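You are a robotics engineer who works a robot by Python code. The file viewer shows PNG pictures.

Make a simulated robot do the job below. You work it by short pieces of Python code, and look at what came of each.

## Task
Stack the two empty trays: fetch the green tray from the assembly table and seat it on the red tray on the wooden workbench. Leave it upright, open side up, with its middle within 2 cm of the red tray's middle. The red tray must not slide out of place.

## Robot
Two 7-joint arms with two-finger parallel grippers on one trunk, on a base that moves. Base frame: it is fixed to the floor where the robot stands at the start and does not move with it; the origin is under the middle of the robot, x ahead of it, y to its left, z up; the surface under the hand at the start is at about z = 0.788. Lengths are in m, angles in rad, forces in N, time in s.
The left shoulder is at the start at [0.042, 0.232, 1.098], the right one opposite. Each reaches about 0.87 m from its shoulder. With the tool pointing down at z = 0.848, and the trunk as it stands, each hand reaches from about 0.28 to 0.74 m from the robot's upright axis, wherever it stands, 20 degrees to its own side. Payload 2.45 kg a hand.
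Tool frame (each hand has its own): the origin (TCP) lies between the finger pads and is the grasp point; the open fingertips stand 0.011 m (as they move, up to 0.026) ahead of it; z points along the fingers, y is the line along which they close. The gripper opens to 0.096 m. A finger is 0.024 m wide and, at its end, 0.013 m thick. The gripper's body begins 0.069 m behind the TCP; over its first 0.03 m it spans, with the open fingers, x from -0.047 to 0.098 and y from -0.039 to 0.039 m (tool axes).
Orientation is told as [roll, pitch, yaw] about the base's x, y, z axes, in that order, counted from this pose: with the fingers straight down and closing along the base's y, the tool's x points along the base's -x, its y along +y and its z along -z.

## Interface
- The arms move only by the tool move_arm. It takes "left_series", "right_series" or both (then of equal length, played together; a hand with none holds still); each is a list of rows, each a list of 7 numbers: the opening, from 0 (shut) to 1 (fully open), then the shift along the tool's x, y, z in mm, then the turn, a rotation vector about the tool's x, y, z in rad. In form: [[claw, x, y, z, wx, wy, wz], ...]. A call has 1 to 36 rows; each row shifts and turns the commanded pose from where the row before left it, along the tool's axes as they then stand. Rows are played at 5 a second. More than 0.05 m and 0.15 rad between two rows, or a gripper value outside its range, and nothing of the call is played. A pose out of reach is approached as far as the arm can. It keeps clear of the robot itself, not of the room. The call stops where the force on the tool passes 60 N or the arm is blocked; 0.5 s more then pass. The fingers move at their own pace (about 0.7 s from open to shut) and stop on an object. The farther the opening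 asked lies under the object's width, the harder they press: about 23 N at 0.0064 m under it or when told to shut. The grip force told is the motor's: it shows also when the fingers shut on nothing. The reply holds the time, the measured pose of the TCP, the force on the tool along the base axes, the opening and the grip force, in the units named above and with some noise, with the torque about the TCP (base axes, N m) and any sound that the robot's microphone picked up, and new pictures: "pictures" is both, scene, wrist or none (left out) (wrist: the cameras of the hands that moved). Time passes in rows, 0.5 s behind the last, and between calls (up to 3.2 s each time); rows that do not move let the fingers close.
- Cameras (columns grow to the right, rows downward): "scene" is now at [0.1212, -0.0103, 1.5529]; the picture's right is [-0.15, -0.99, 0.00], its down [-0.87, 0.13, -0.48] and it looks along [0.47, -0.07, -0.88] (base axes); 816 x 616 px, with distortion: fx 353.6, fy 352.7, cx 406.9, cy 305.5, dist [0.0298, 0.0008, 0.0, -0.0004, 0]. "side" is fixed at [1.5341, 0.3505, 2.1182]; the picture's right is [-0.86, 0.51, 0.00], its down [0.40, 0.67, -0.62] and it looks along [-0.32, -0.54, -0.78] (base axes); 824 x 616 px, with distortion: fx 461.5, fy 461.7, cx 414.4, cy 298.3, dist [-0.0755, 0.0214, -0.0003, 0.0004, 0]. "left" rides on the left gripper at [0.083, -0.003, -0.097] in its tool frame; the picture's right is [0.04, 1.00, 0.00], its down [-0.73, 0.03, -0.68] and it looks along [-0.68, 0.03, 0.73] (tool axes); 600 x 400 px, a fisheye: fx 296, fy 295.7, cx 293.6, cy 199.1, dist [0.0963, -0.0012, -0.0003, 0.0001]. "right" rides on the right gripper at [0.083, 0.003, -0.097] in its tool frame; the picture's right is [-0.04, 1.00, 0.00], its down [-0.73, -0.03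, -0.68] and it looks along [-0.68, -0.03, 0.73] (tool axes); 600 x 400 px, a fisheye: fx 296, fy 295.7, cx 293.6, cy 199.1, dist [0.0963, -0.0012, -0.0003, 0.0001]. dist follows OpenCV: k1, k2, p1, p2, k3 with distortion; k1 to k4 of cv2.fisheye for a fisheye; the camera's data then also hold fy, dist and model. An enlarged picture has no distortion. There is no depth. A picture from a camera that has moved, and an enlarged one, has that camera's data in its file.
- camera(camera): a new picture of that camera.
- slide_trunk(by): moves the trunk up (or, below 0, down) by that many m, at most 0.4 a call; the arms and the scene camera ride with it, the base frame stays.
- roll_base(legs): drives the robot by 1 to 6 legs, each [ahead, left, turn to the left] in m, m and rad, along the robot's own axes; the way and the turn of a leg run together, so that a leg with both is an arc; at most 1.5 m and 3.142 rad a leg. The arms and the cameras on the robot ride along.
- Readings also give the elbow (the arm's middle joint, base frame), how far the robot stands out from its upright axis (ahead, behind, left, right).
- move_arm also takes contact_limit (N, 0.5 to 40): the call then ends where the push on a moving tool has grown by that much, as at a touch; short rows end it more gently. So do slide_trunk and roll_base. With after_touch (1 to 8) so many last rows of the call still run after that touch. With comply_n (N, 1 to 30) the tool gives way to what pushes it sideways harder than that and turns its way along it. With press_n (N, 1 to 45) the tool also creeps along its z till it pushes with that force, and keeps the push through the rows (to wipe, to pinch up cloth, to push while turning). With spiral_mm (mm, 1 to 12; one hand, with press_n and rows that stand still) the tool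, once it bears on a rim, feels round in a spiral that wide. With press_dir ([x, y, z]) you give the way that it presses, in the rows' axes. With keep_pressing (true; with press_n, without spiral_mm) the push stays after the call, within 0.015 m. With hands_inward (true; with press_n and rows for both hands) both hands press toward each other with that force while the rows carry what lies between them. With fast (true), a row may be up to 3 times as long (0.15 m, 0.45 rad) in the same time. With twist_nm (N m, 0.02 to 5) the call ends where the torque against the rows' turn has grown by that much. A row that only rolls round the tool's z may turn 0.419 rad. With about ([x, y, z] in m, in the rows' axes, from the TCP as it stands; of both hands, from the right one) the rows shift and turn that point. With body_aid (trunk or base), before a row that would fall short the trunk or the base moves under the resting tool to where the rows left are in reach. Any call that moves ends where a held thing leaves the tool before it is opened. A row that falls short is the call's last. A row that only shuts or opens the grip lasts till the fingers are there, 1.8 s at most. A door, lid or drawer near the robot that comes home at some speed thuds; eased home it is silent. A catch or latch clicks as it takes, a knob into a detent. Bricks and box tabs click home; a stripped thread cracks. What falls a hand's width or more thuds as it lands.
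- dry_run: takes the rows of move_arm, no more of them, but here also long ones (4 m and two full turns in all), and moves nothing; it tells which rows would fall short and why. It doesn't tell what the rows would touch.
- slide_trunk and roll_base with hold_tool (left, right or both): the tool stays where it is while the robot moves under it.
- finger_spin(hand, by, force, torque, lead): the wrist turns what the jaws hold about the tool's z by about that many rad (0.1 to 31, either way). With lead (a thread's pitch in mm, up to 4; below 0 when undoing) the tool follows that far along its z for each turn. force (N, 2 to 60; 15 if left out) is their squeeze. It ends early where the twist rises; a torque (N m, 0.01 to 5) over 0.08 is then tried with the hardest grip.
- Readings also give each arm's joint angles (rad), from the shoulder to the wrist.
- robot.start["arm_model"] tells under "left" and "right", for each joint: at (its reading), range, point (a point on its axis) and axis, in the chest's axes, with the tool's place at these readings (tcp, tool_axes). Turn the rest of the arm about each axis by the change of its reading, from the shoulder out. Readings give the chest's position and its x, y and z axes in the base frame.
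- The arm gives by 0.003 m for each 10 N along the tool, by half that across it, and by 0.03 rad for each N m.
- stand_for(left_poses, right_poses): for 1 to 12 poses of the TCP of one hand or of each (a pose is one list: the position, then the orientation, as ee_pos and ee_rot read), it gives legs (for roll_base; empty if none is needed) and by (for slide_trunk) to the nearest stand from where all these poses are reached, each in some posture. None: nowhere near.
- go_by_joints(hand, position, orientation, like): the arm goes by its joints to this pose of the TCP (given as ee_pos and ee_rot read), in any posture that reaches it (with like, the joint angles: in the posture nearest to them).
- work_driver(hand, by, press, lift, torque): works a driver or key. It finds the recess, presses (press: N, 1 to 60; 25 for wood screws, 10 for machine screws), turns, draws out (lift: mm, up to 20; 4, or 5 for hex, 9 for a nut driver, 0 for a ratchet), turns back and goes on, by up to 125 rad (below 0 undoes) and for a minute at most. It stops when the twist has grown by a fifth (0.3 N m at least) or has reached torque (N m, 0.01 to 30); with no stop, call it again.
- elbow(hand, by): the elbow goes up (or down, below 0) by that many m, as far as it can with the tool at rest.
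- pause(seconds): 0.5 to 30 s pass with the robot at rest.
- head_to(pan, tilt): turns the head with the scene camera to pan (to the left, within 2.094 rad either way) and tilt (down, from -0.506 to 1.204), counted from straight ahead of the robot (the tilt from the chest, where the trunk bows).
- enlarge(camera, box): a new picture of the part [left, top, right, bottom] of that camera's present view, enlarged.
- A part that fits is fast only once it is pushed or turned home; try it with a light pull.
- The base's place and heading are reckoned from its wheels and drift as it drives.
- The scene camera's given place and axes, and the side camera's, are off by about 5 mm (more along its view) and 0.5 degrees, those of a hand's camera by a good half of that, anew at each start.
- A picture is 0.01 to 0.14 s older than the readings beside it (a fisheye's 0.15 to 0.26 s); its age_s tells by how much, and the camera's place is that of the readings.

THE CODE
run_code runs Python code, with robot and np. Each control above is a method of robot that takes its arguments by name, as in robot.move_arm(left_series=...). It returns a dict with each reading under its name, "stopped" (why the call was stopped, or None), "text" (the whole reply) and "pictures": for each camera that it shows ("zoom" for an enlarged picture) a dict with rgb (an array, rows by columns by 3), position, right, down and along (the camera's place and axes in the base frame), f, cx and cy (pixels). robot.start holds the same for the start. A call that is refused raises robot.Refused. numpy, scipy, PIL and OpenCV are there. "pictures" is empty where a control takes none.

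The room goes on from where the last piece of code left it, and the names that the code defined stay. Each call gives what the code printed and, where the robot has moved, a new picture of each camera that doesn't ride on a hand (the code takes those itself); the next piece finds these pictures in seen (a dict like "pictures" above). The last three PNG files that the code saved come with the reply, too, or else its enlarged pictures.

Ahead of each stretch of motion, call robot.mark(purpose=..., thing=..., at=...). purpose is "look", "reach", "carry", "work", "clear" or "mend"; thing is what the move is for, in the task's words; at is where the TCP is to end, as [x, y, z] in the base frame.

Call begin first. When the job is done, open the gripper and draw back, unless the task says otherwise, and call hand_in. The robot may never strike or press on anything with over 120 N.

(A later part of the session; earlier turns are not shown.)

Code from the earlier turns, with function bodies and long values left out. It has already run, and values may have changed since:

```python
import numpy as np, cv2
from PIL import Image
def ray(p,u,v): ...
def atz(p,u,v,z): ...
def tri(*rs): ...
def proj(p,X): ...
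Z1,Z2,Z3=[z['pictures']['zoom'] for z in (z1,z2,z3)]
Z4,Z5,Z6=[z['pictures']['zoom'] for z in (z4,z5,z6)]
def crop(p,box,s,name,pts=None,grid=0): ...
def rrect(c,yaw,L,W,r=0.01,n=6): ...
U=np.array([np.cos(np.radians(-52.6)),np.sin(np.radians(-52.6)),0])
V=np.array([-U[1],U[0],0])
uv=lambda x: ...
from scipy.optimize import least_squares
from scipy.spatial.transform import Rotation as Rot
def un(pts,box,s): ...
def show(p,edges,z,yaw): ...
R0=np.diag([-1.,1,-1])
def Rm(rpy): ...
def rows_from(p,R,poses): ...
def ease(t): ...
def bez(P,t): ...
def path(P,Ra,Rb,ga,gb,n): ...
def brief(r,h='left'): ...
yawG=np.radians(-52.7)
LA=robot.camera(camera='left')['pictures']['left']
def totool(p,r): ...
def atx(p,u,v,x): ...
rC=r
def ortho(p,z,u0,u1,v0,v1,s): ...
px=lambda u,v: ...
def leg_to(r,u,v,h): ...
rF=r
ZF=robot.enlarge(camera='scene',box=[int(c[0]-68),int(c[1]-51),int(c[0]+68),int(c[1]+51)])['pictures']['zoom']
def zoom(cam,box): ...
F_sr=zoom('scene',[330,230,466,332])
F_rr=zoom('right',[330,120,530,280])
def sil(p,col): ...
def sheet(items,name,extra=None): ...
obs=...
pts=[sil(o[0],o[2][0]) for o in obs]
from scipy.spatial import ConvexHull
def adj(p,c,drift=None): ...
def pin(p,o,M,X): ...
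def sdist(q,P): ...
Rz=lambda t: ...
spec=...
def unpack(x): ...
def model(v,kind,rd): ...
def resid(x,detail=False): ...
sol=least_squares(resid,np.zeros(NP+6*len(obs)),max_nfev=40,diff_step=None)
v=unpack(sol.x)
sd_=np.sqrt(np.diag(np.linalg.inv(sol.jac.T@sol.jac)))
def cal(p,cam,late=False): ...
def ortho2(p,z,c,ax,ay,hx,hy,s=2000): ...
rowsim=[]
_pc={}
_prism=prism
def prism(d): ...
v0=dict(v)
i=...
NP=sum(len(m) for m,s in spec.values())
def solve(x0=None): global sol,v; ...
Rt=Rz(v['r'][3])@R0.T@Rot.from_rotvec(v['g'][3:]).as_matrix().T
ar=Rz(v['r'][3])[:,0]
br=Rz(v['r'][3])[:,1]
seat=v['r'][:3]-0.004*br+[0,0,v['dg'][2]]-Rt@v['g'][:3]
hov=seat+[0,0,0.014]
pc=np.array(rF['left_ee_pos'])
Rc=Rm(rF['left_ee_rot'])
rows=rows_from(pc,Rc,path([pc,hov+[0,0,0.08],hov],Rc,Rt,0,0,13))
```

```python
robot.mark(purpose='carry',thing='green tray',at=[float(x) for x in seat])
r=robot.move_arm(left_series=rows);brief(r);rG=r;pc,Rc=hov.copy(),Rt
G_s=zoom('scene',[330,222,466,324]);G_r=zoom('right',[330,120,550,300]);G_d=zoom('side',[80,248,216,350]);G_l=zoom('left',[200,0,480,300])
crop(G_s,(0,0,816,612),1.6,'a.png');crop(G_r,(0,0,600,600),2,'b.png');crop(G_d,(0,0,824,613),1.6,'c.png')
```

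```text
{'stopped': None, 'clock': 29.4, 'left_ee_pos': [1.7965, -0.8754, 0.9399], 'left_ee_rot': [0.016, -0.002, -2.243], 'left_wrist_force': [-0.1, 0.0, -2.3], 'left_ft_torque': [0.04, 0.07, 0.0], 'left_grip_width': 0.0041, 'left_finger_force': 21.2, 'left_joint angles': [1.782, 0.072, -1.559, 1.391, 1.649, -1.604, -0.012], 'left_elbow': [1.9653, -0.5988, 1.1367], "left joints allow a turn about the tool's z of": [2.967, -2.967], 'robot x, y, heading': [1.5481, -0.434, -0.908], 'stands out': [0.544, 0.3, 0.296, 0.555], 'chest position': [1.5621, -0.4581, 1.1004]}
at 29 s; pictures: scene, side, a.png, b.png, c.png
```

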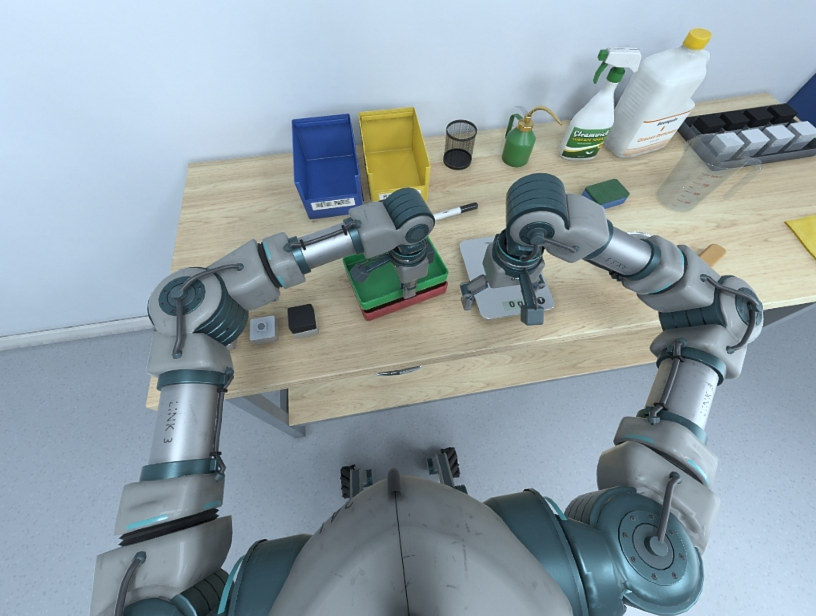

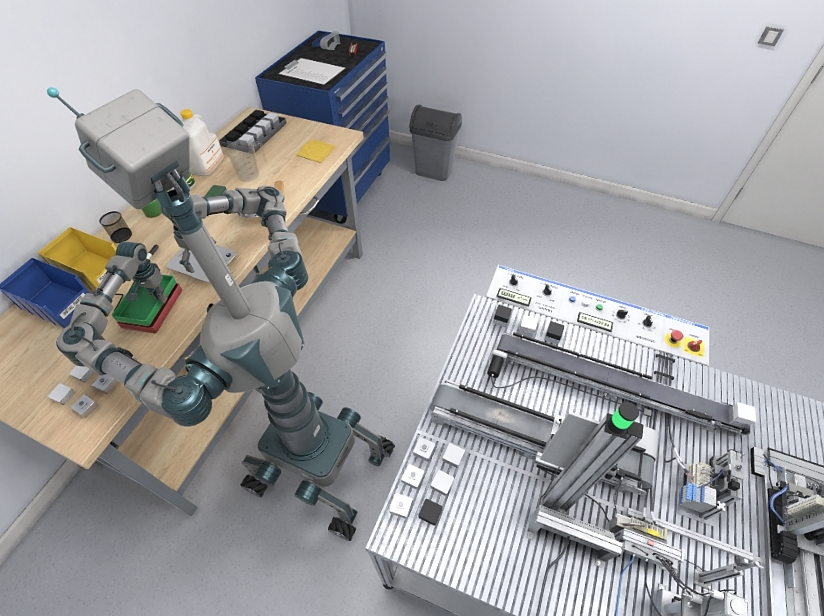

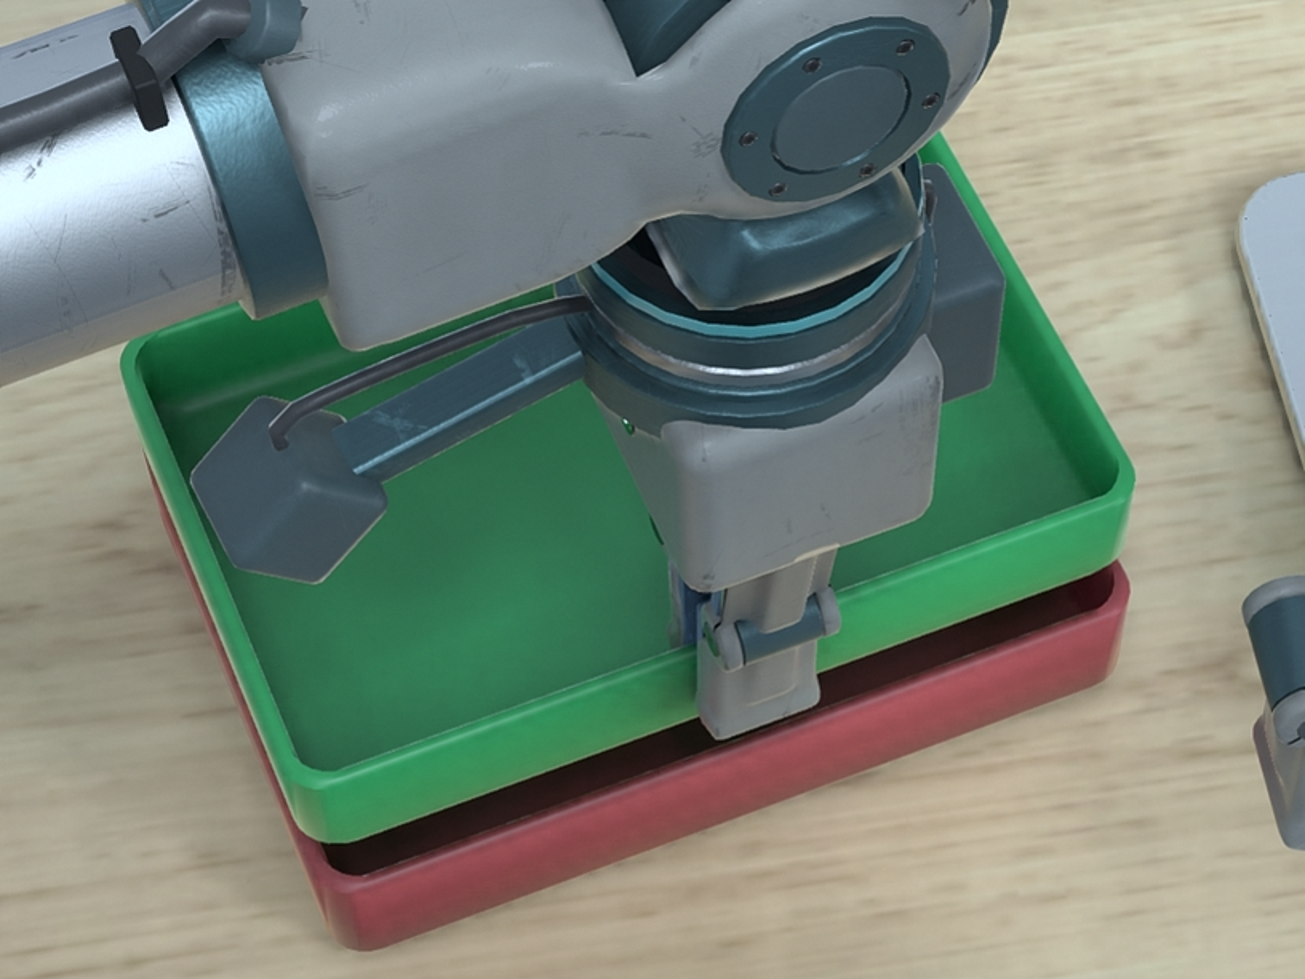

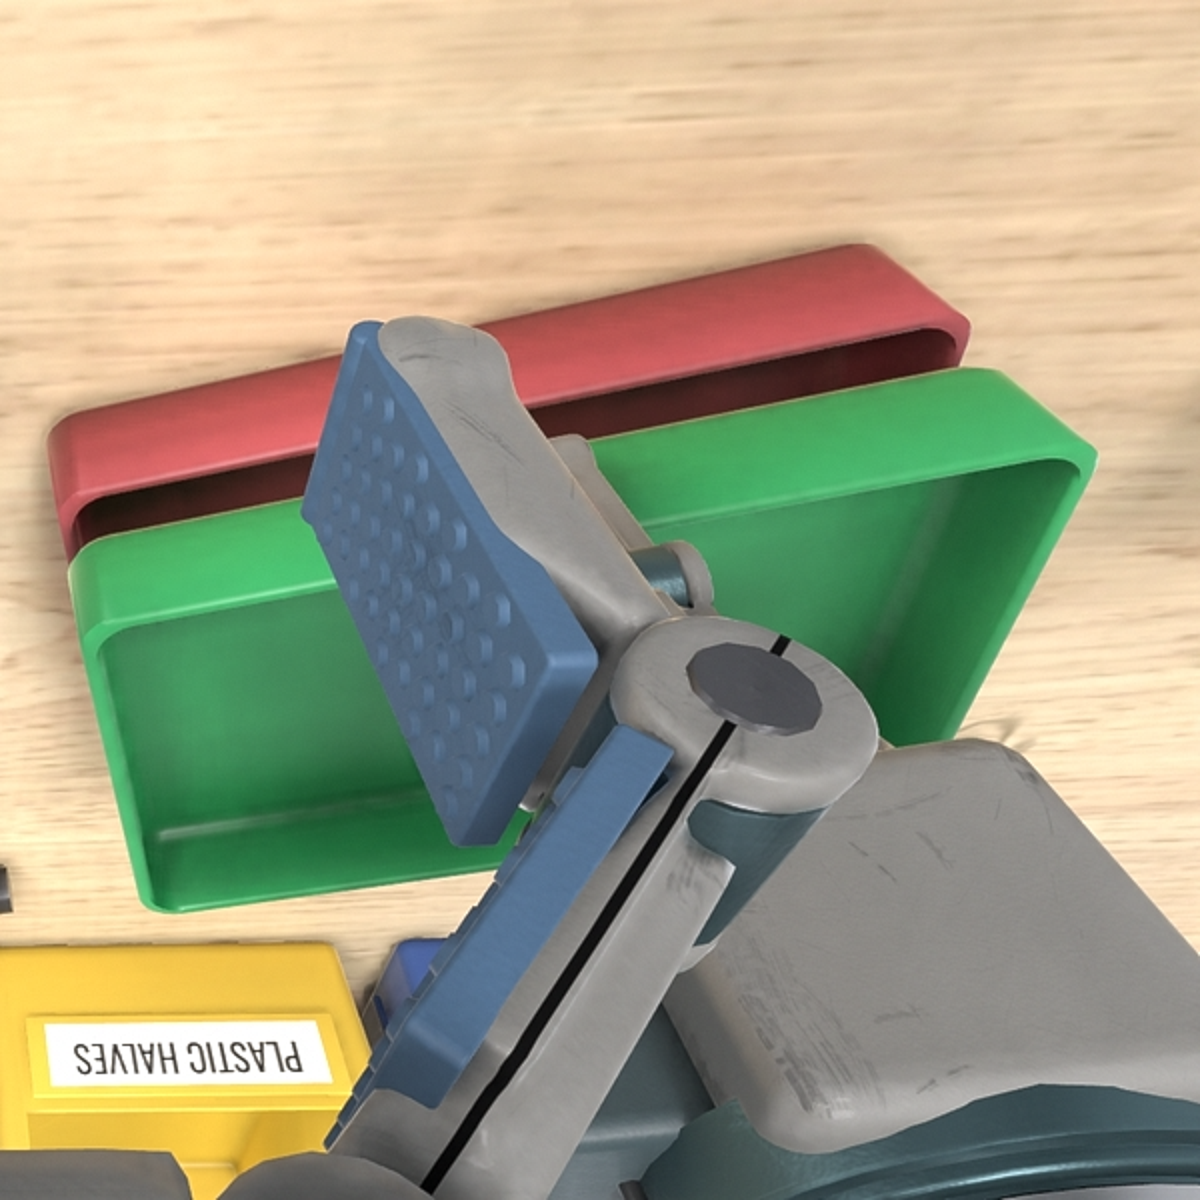

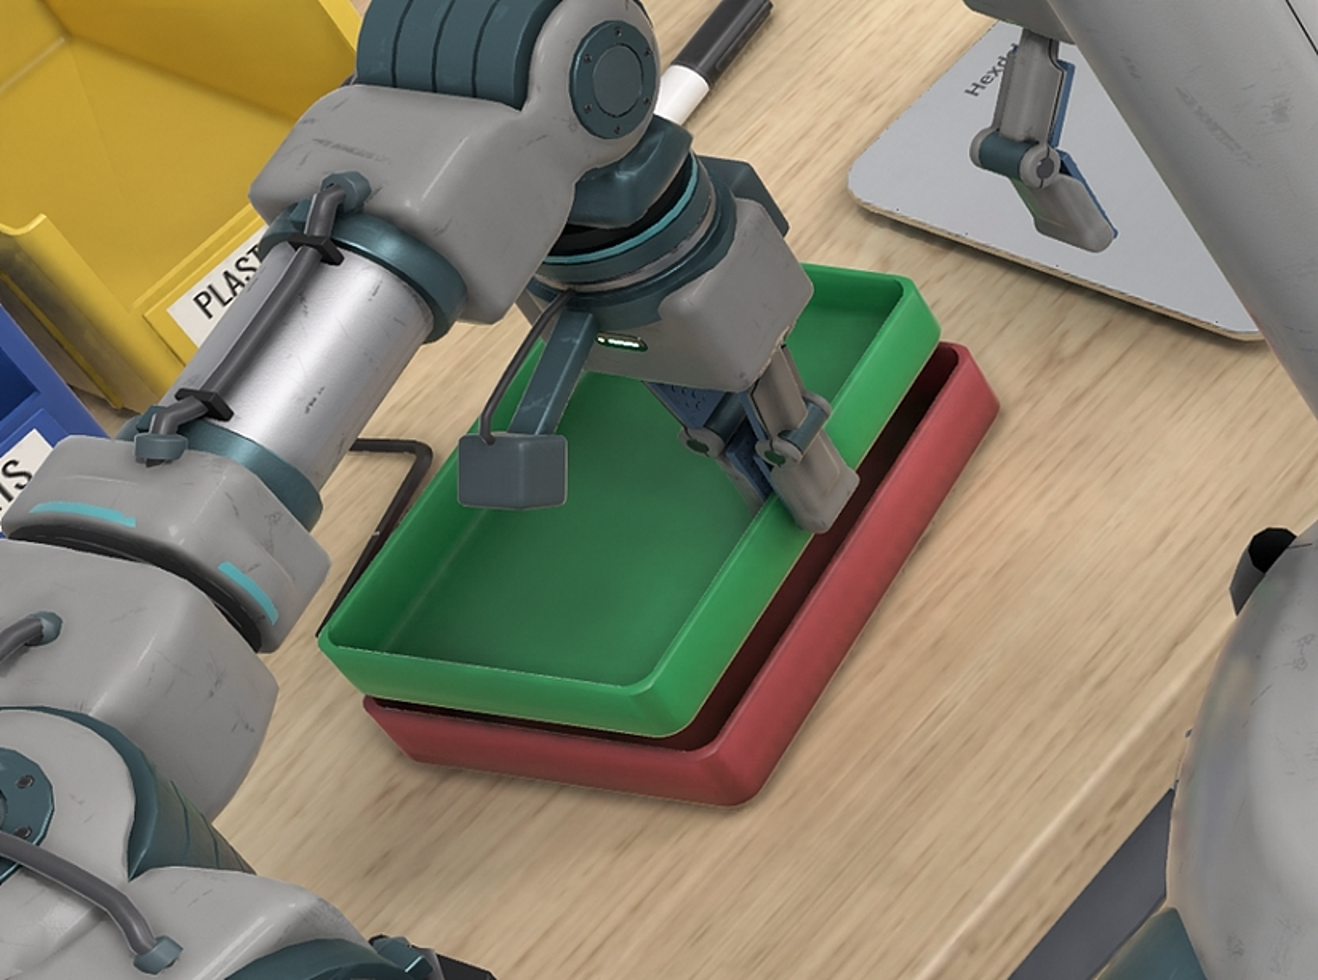

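```python
def relfit(views,g_init):
    Xr=model(v,'r',None);Pg=prism(v['dg']);Rr=Rz(v['r'][3])
    S=[(p,cam,sil(p,'g'),sil(p,'r')) for p,cam in views]
    def errs(x):
        Xg=(Pg@Rot.from_rotvec(x[3:6]*.01).as_matrix().T+x[:3]*.001+[0,0,v['dg'][2]])@Rr.T+v['r'][:3];E=[]
        for i,(p,cam,g_,r_) in enumerate(S):
            j=x[6+6*i:12+6*i]*np.array([.001]*3+[.0015]*3)*(0.2 if cam=='side' else 1)
            o,M=adj(p,v[cam]+j,v['drift'] if cam=='side' else None)
            E+=[sdist(pin(p,o,M,Xg),g_),sdist(pin(p,o,M,Xr),r_)]
        return E
    x=np.zeros(6+6*len(S));x[:3]=g_init
    for th in(14,6,3,2.2):
        keep=[abs(e)<th for e in errs(x)]
        x=least_squares(lambda x:np.concatenate([x[6:]]+[e[k]/np.sqrt(1+abs(e[k]))/2 for e,k in zip(errs(x),keep)]),x).x
    print([(int(k.sum()),len(k),round(float(e[k].std()),2)) for e,k in zip(errs(x),keep)])
    print('offset mm (along, across, gap)',x[:3],'rot',x[3:6]*.01);print(x[6:].reshape(-1,6));return x
xG=relfit([(G_s,'scene'),(G_r,'right'),(G_d,'side')],[0,-3,14])
relfit([(G_s,'scene'),(G_d,'side')],[0,-3,14]);relfit([(G_r,'right'),(G_d,'side')],[0,-3,14]);
crop(G_l,(0,0,600,600),2,'a.png',[(proj(cal(G_l,'left'),rrect(v['r'][:3]-[0,0,.002],v['r'][3],.2005,.1404,n=8)),(0,0,255))])
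crop(G_l,(0,0,600,600),2,'b.png')
```

```text
[(175, 178, 0.71), (100, 103, 0.45), (144, 146, 0.51), (78, 93, 0.96), (110, 113, 0.65), (93, 93, 0.61)]
offset mm (along, across, gap) [-0.9178 -1.07   11.8183] rot [-0.0058 -0.0024 -0.0003]
[[ 0.4895 -0.1967  1.8444 -0.1195  0.3926  0.778 ]
 [-0.8378  0.0163  0.3899 -0.2438 -0.8326 -0.4395]
 [ 0.1131  0.0945  0.1236 -0.1812  0.3982 -0.2018]]
[(175, 178, 0.51), (100, 103, 0.47), (110, 113, 0.76), (93, 93, 0.52)]
offset mm (along, across, gap) [-1.8588 -2.1472 13.9397] rot [-0.0055 -0.012  -0.0046]
[[ 0.3079 -0.0489  0.5461 -0.0402  0.3743  0.5384]
 [ 0.0353  0.0237 -0.0075  0.0204  0.0522 -0.1211]]
[(144, 146, 0.47), (80, 93, 0.59), (111, 113, 0.63), (93, 93, 0.58)]
offset mm (along, across, gap) [-0.5723 -0.4316 11.0369] rot [-0.0031  0.0021  0.0009]
[[-1.0144 -0.0249  0.9404 -0.0293 -0.9024 -0.0835]
 [ 0.0797  0.1155  0.1342 -0.2766  0.34   -0.1849]]
at 29 s; pictures: a.png, b.png
```

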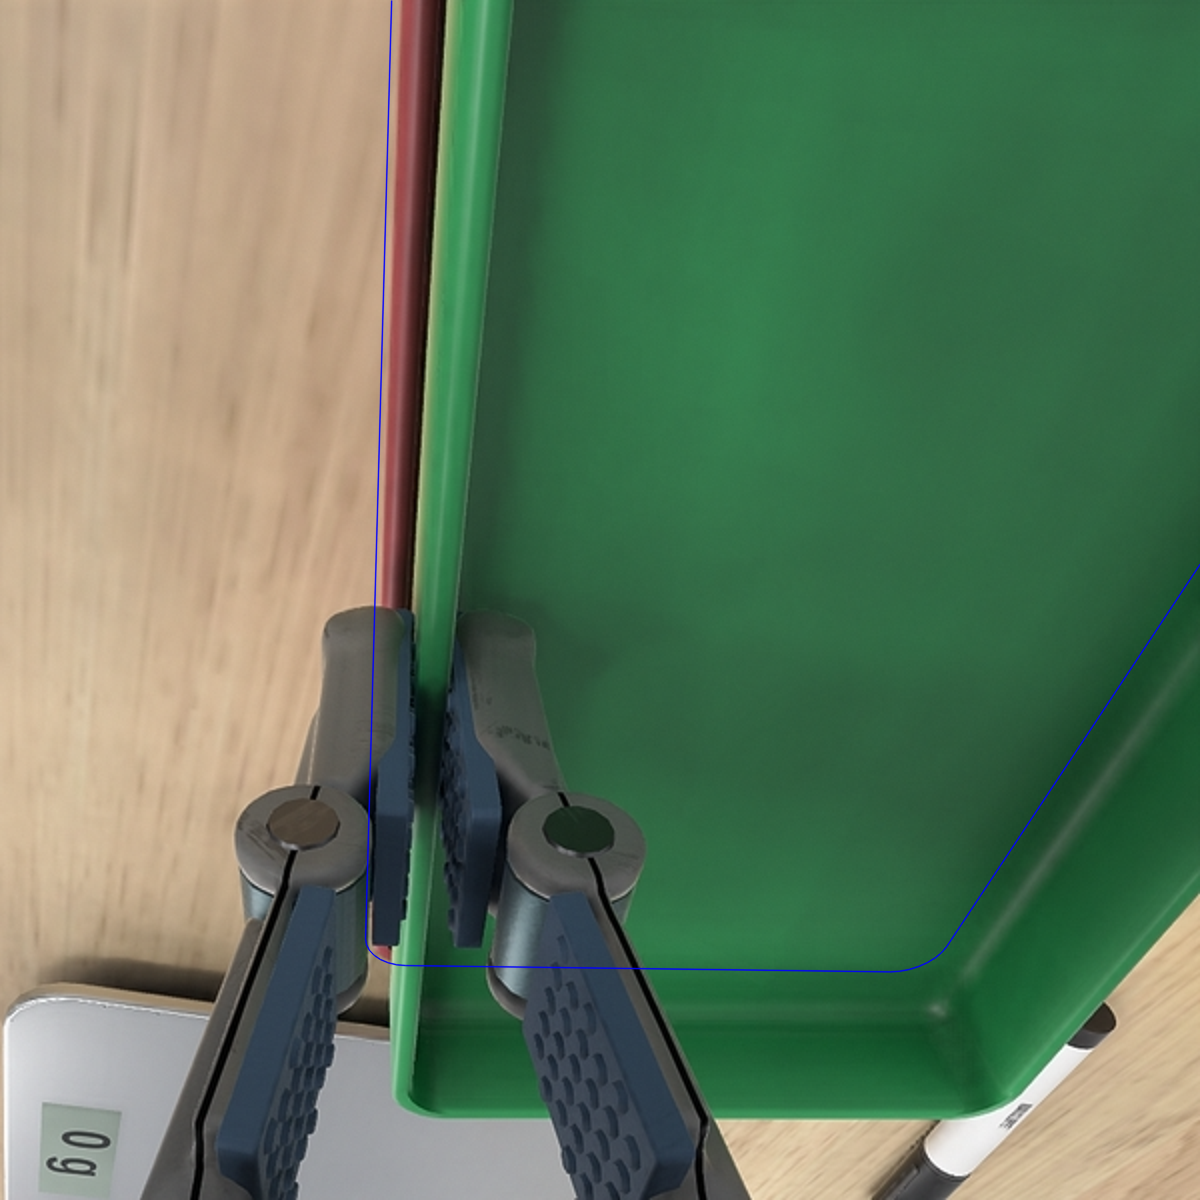

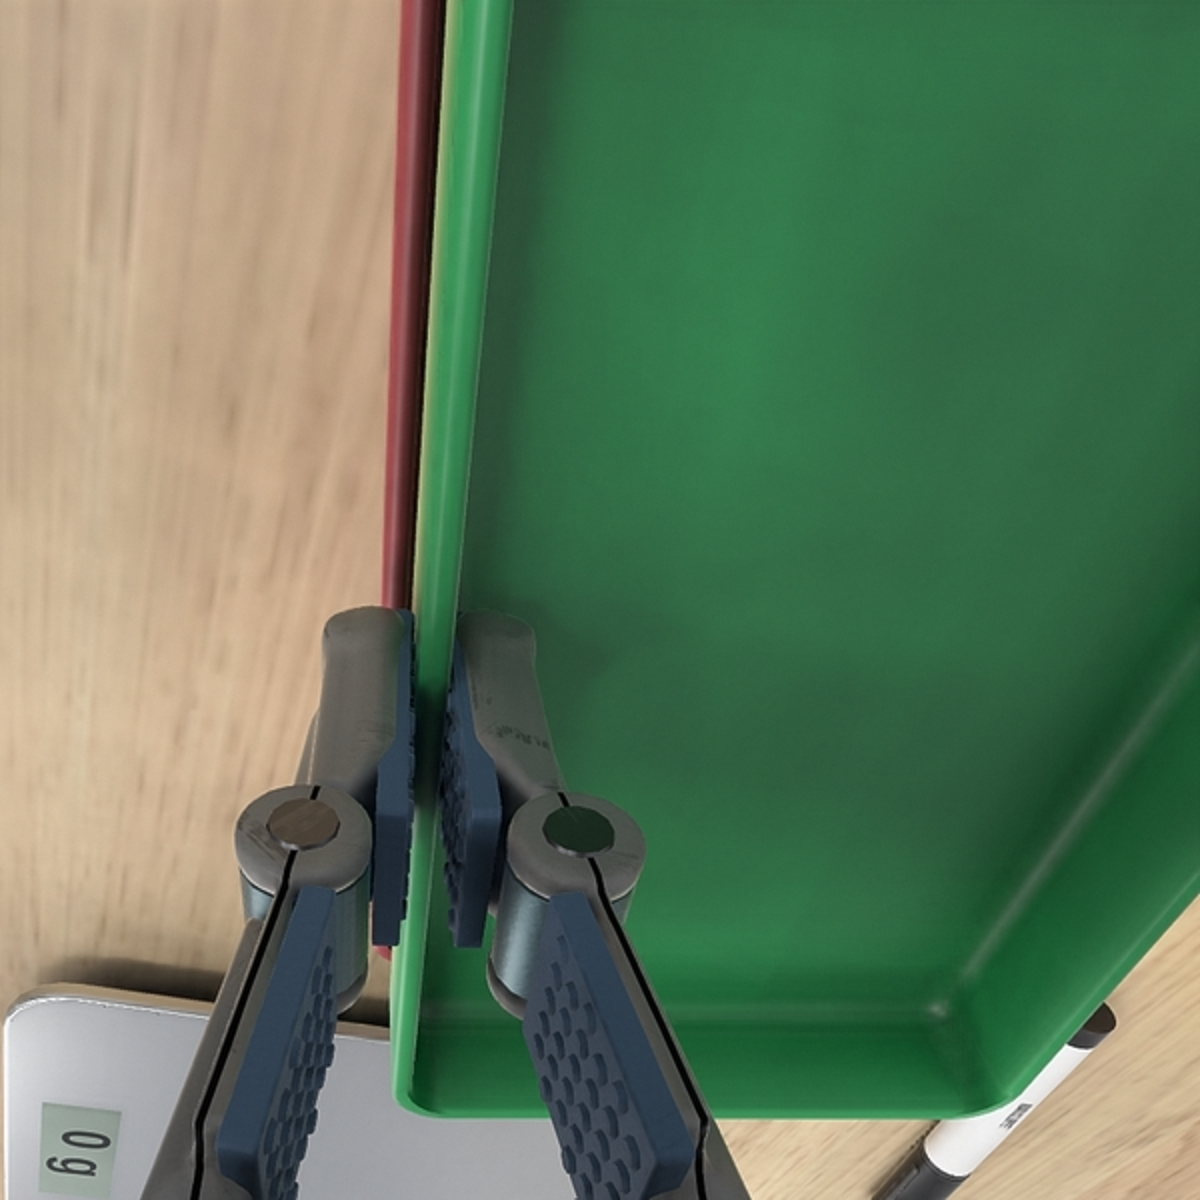

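```python
tgt=hov+0.0011*ar-0.0028*br
Rt2=Rot.from_rotvec(0.004*ar).as_matrix()@Rt
poses=[]
for k,dz in zip([.35,.75,1,1,1,1,1,1,1,1,1],[2,5,8,10,11.5,12.5,13.5,14.5,15.5,16.5,17.5]):
    poses.append((hov+(tgt-hov)*k-[0,0,dz/1000],Rt2,0))
robot.mark(purpose='carry',thing='green tray',at=[float(x) for x in tgt-[0,0,0.0135]])
r=robot.move_arm(left_series=rows_from(pc,Rc,poses),contact_limit=2.5);brief(r);rH=r;print(r['text'][:300])
H_s=zoom('scene',[330,222,466,324]);H_r=zoom('right',[330,120,550,300]);H_d=zoom('side',[80,248,216,350]);H_l=zoom('left',[200,0,480,300])
xH=relfit([(H_s,'scene'),(H_r,'right'),(H_d,'side')],[0,-4,-1])
crop(H_s,(0,0,816,612),1.6,'a.png');crop(H_d,(0,0,824,613),1.6,'c.png')
Image.fromarray(np.hstack([H_r['rgb'],H_l['rgb']])).resize((1800,900),Image.BICUBIC).save('b.png')
```

```text
{'stopped': "stopped in row 7 (left hand): the force on the tool changed by as much as was asked; the commanded pose now lies on the row's line, as far along as the tool got", 'clock': 31.2, 'left_ee_pos': [1.7925, -0.8759, 0.9306], 'left_ee_rot': [0.017, -0.004, -2.243], 'left_wrist_force': [-0.3, 1.1, -1.0], 'left_ft_torque': [0.02, 0.06, 0.0], 'left_grip_width': 0.0041, 'left_finger_force': 21.7, 'left_joint angles': [1.766, 0.065, -1.566, 1.396, 1.635, -1.592, -0.002], 'left_elbow': [1.9607, -0.5994, 1.134], "left joints allow a turn about the tool's z of": [2.967, -2.967], 'robot x, y, heading': [1.5481, -0.434, -0.908], 'stands out': [0.541, 0.3, 0.295, 0.555], 'chest position': [1.562, -0.458, 1.1004]}
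clock: 31.2
left_ee_pos: [1.7925, -0.8759, 0.9306]
left_ee_rot: [0.017, -0.004, -2.243]
left_wrist_force: [-0.3, 1.1, -1.0]
left_ft_torque: [0.02, 0.06, 0.0]
left_grip_width: 0.0041
left_finger_force: 21.7
left_joint angles: [1.766, 0.065, -1.566, 1.396, 1.635, -1.592, -0.002]
left_elbow: [1.9607, -
[(162, 176, 0.59), (136, 141, 0.54), (137, 139, 0.41), (65, 76, 0.72), (109, 111, 0.46), (90, 91, 0.52)]
offset mm (along, across, gap) [ 1.1263 -4.8397  3.6216] rot [-0.0054 -0.0042 -0.002 ]
[[ 0.2824 -0.1504  1.5574 -0.1822  0.2525  0.4954]
 [-1.191  -0.0967 -0.5016 -0.1876 -0.5353 -0.2078]
 [ 0.0042  0.0301 -0.0151 -0.0377 -0.0143 -0.0825]]
at 31 s; pictures: scene, side, a.png, c.png, b.png
```

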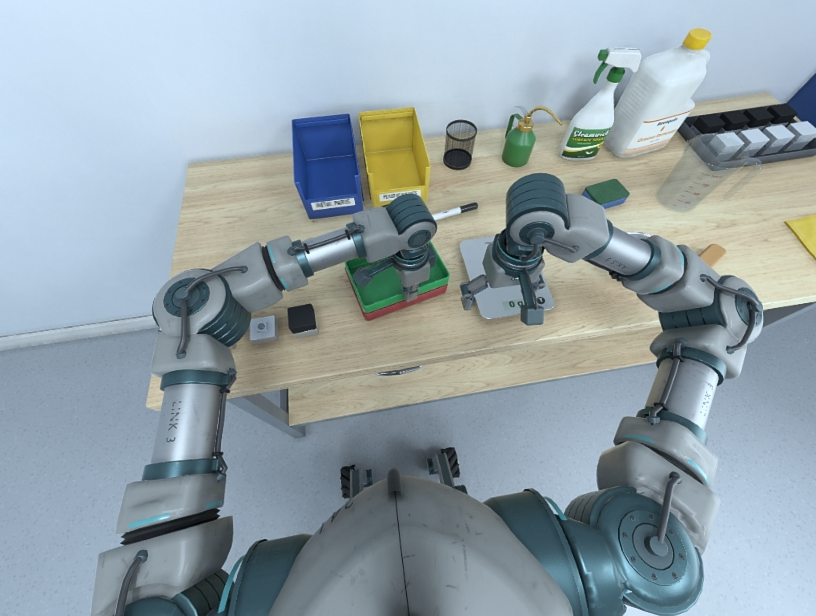

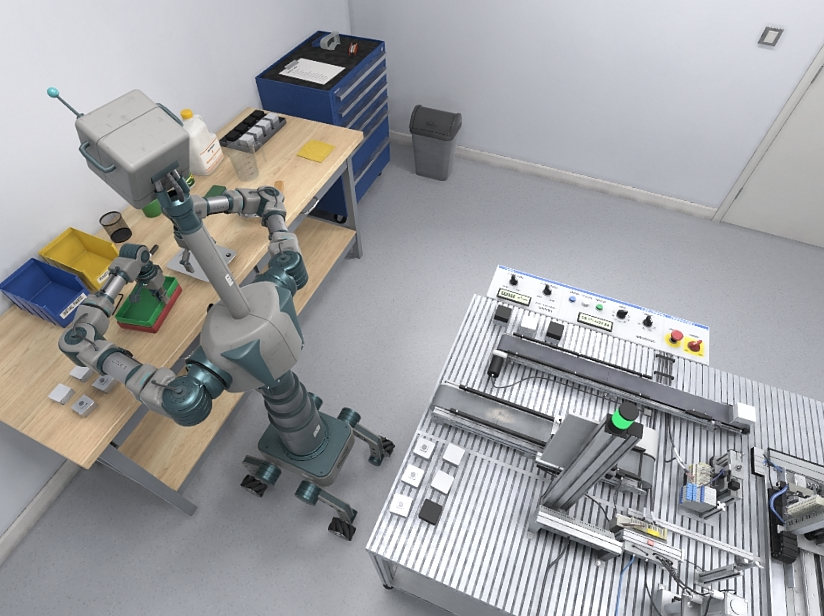

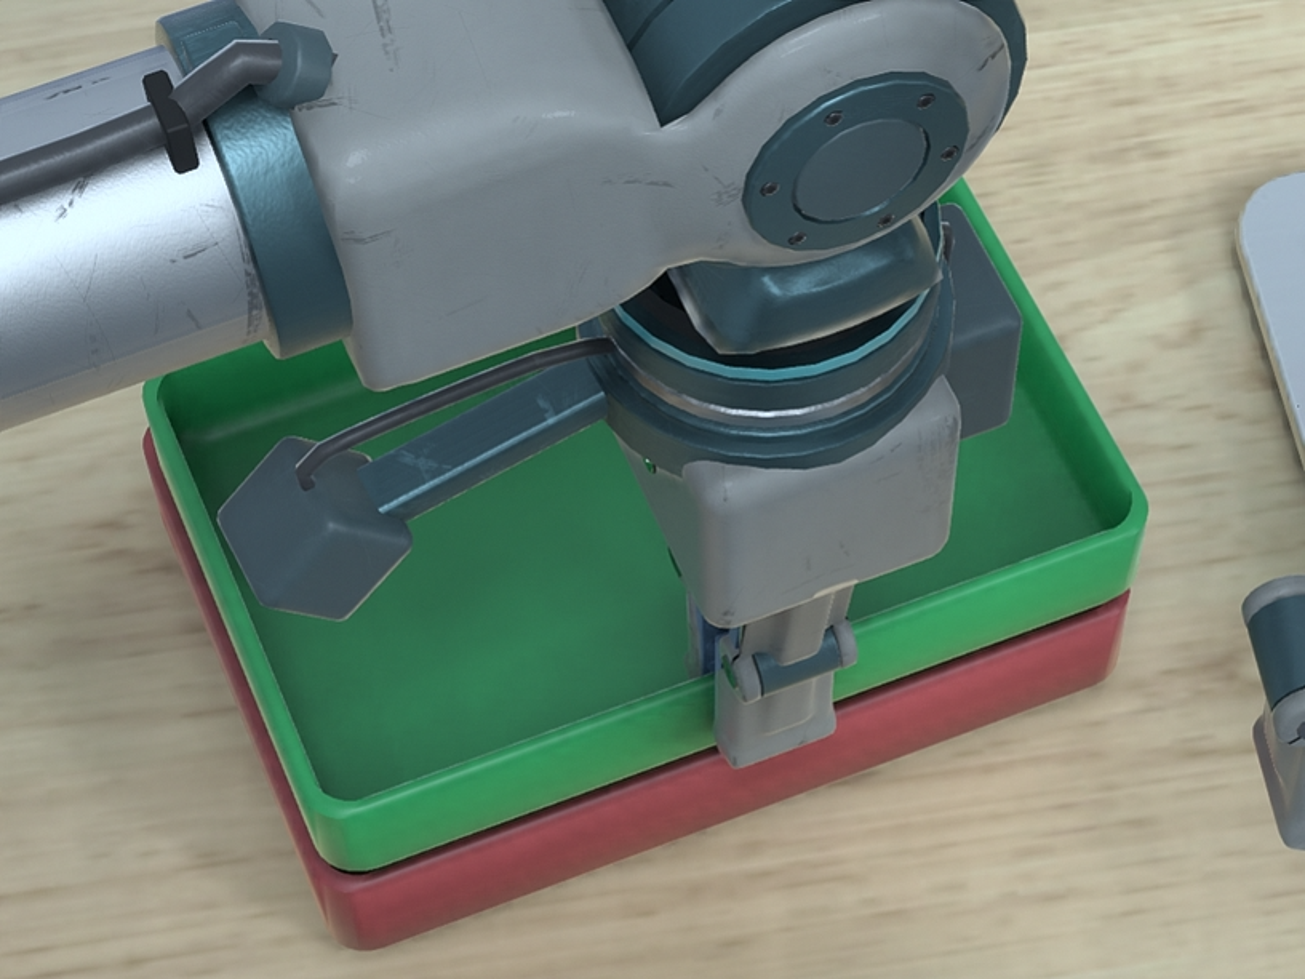

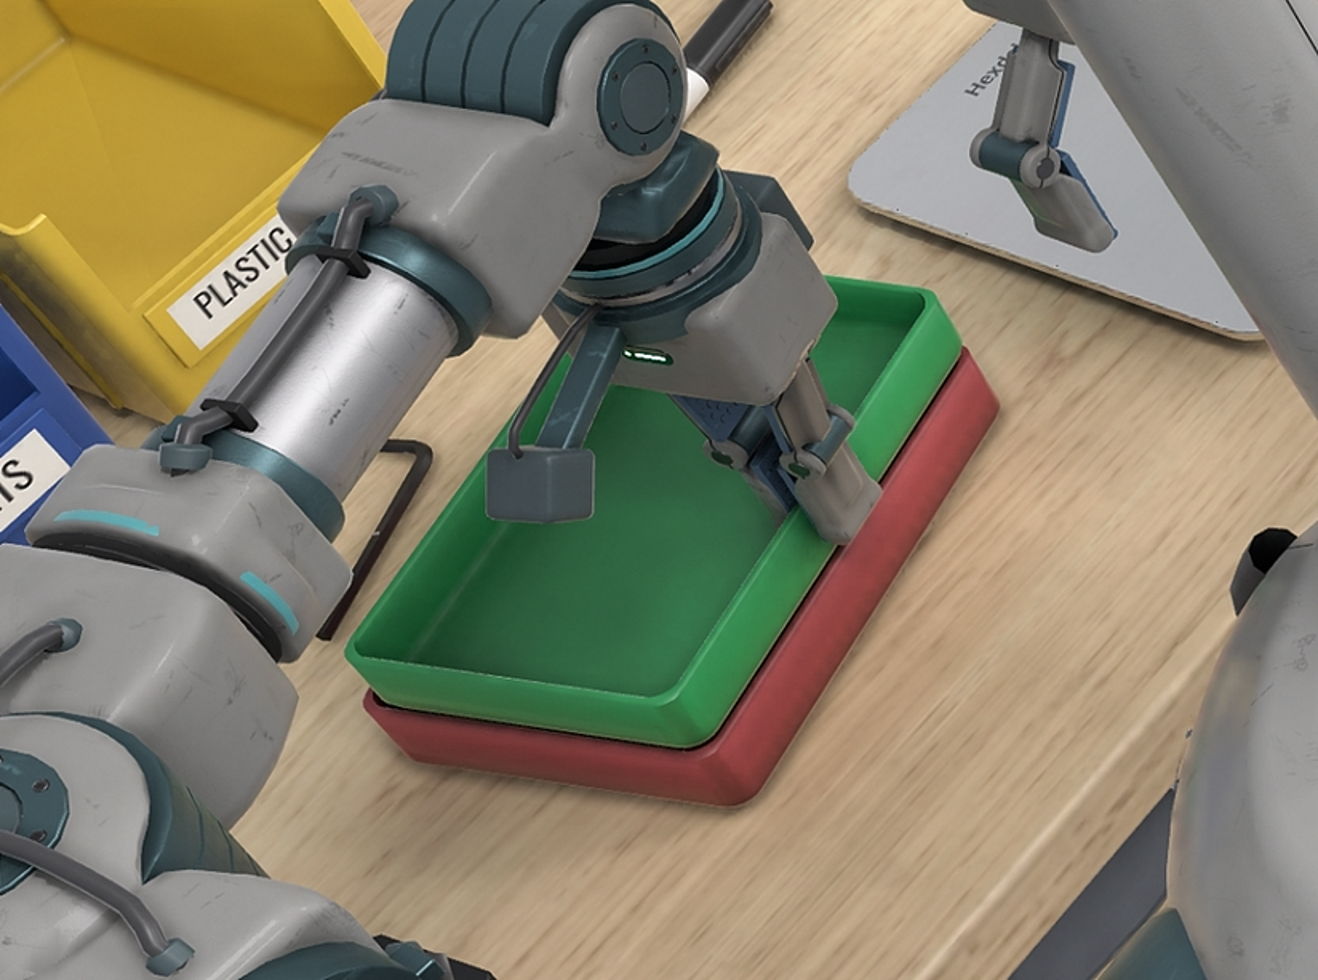

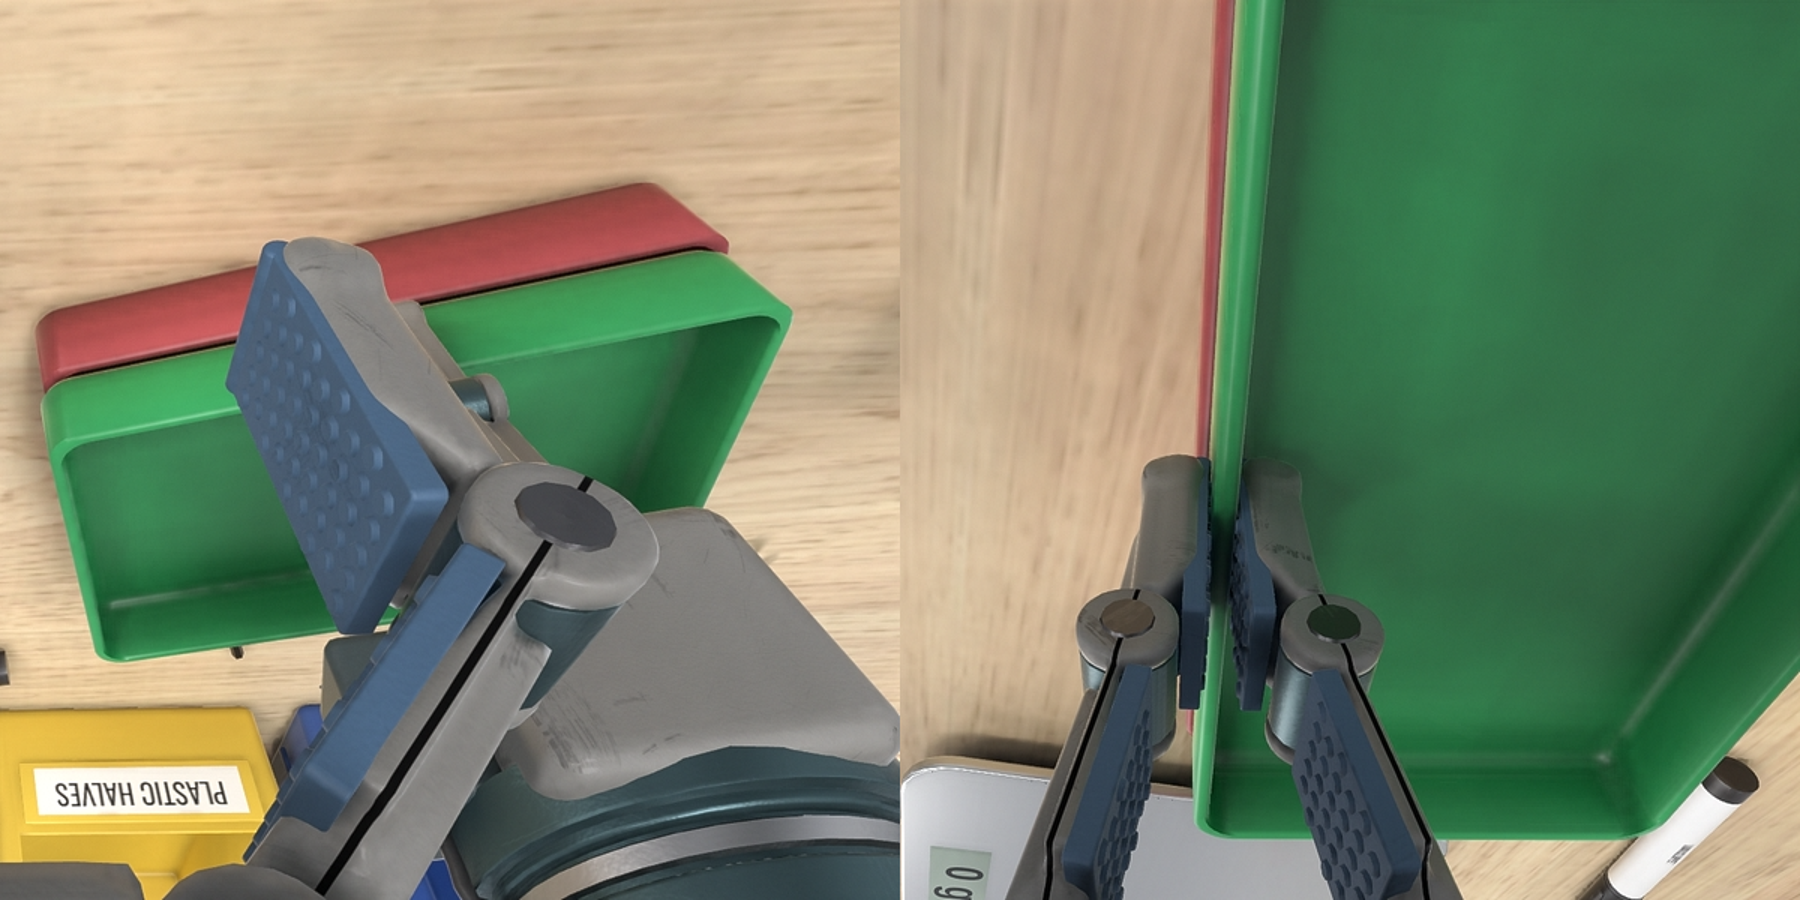

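```python
robot.mark(purpose='carry',thing='green tray',at=[1.793,-0.8753,0.9283])
r=robot.move_arm(left_series=[[0,0.8,0,1.0,0,0,0],[0,0,0,1.2,0,0,0],[0,0,0,0,0,0,0],[0,0,0,0,0,0,0]]);brief(r);rI=r
I_s=zoom('scene',[330,222,466,324]);I_r=zoom('right',[330,120,550,300]);I_d=zoom('side',[80,248,216,350]);I_l=zoom('left',[200,0,480,300])
xI=relfit([(I_s,'scene'),(I_r,'right'),(I_d,'side')],[0,-4,1])
crop(I_s,(0,0,816,612),1.3,'a.png');crop(I_d,(0,0,824,613),1.3,'c.png')
Image.fromarray(np.hstack([I_r['rgb'],I_l['rgb']])).resize((1500,750),Image.BICUBIC).save('b.png')
```

```text
{'stopped': None, 'clock': 32.1, 'left_ee_pos': [1.7925, -0.8755, 0.9303], 'left_ee_rot': [0.019, -0.004, -2.243], 'left_wrist_force': [0.0, -1.0, 3.7], 'left_mean force': [0.33, -0.7, 3.57], 'left_ft_torque': [0.0, 0.01, 0.01], 'left_grip_width': 0.0041, 'left_finger_force': 20.6, 'left_joint angles': [1.766, 0.066, -1.566, 1.4, 1.634, -1.592, 0.0], 'left_elbow': [1.9579, -0.6001, 1.1279], "left joints allow a turn about the tool's z of": [2.967, -2.967], 'robot x, y, heading': [1.5481, -0.4341, -0.908], 'stands out': [0.54, 0.3, 0.295, 0.555], 'chest position': [1.5618, -0.4578, 1.1004]}
[(161, 176, 0.59), (136, 140, 0.47), (139, 139, 0.43), (69, 75, 0.8), (109, 111, 0.43), (91, 91, 0.57)]
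offset mm (along, across, gap) [ 0.9507 -5.1417  3.4055] rot [-0.0049 -0.0049 -0.002 ]
[[ 0.4138 -0.2143  1.9284 -0.1594  0.3564  0.4504]
 [-1.262  -0.0142 -0.4762 -0.2721 -0.5997 -0.2194]
 [ 0.0082  0.0139 -0.0088 -0.006   0.0088 -0.057 ]]
at 32 s; pictures: scene, side, a.png, c.png, b.png
```

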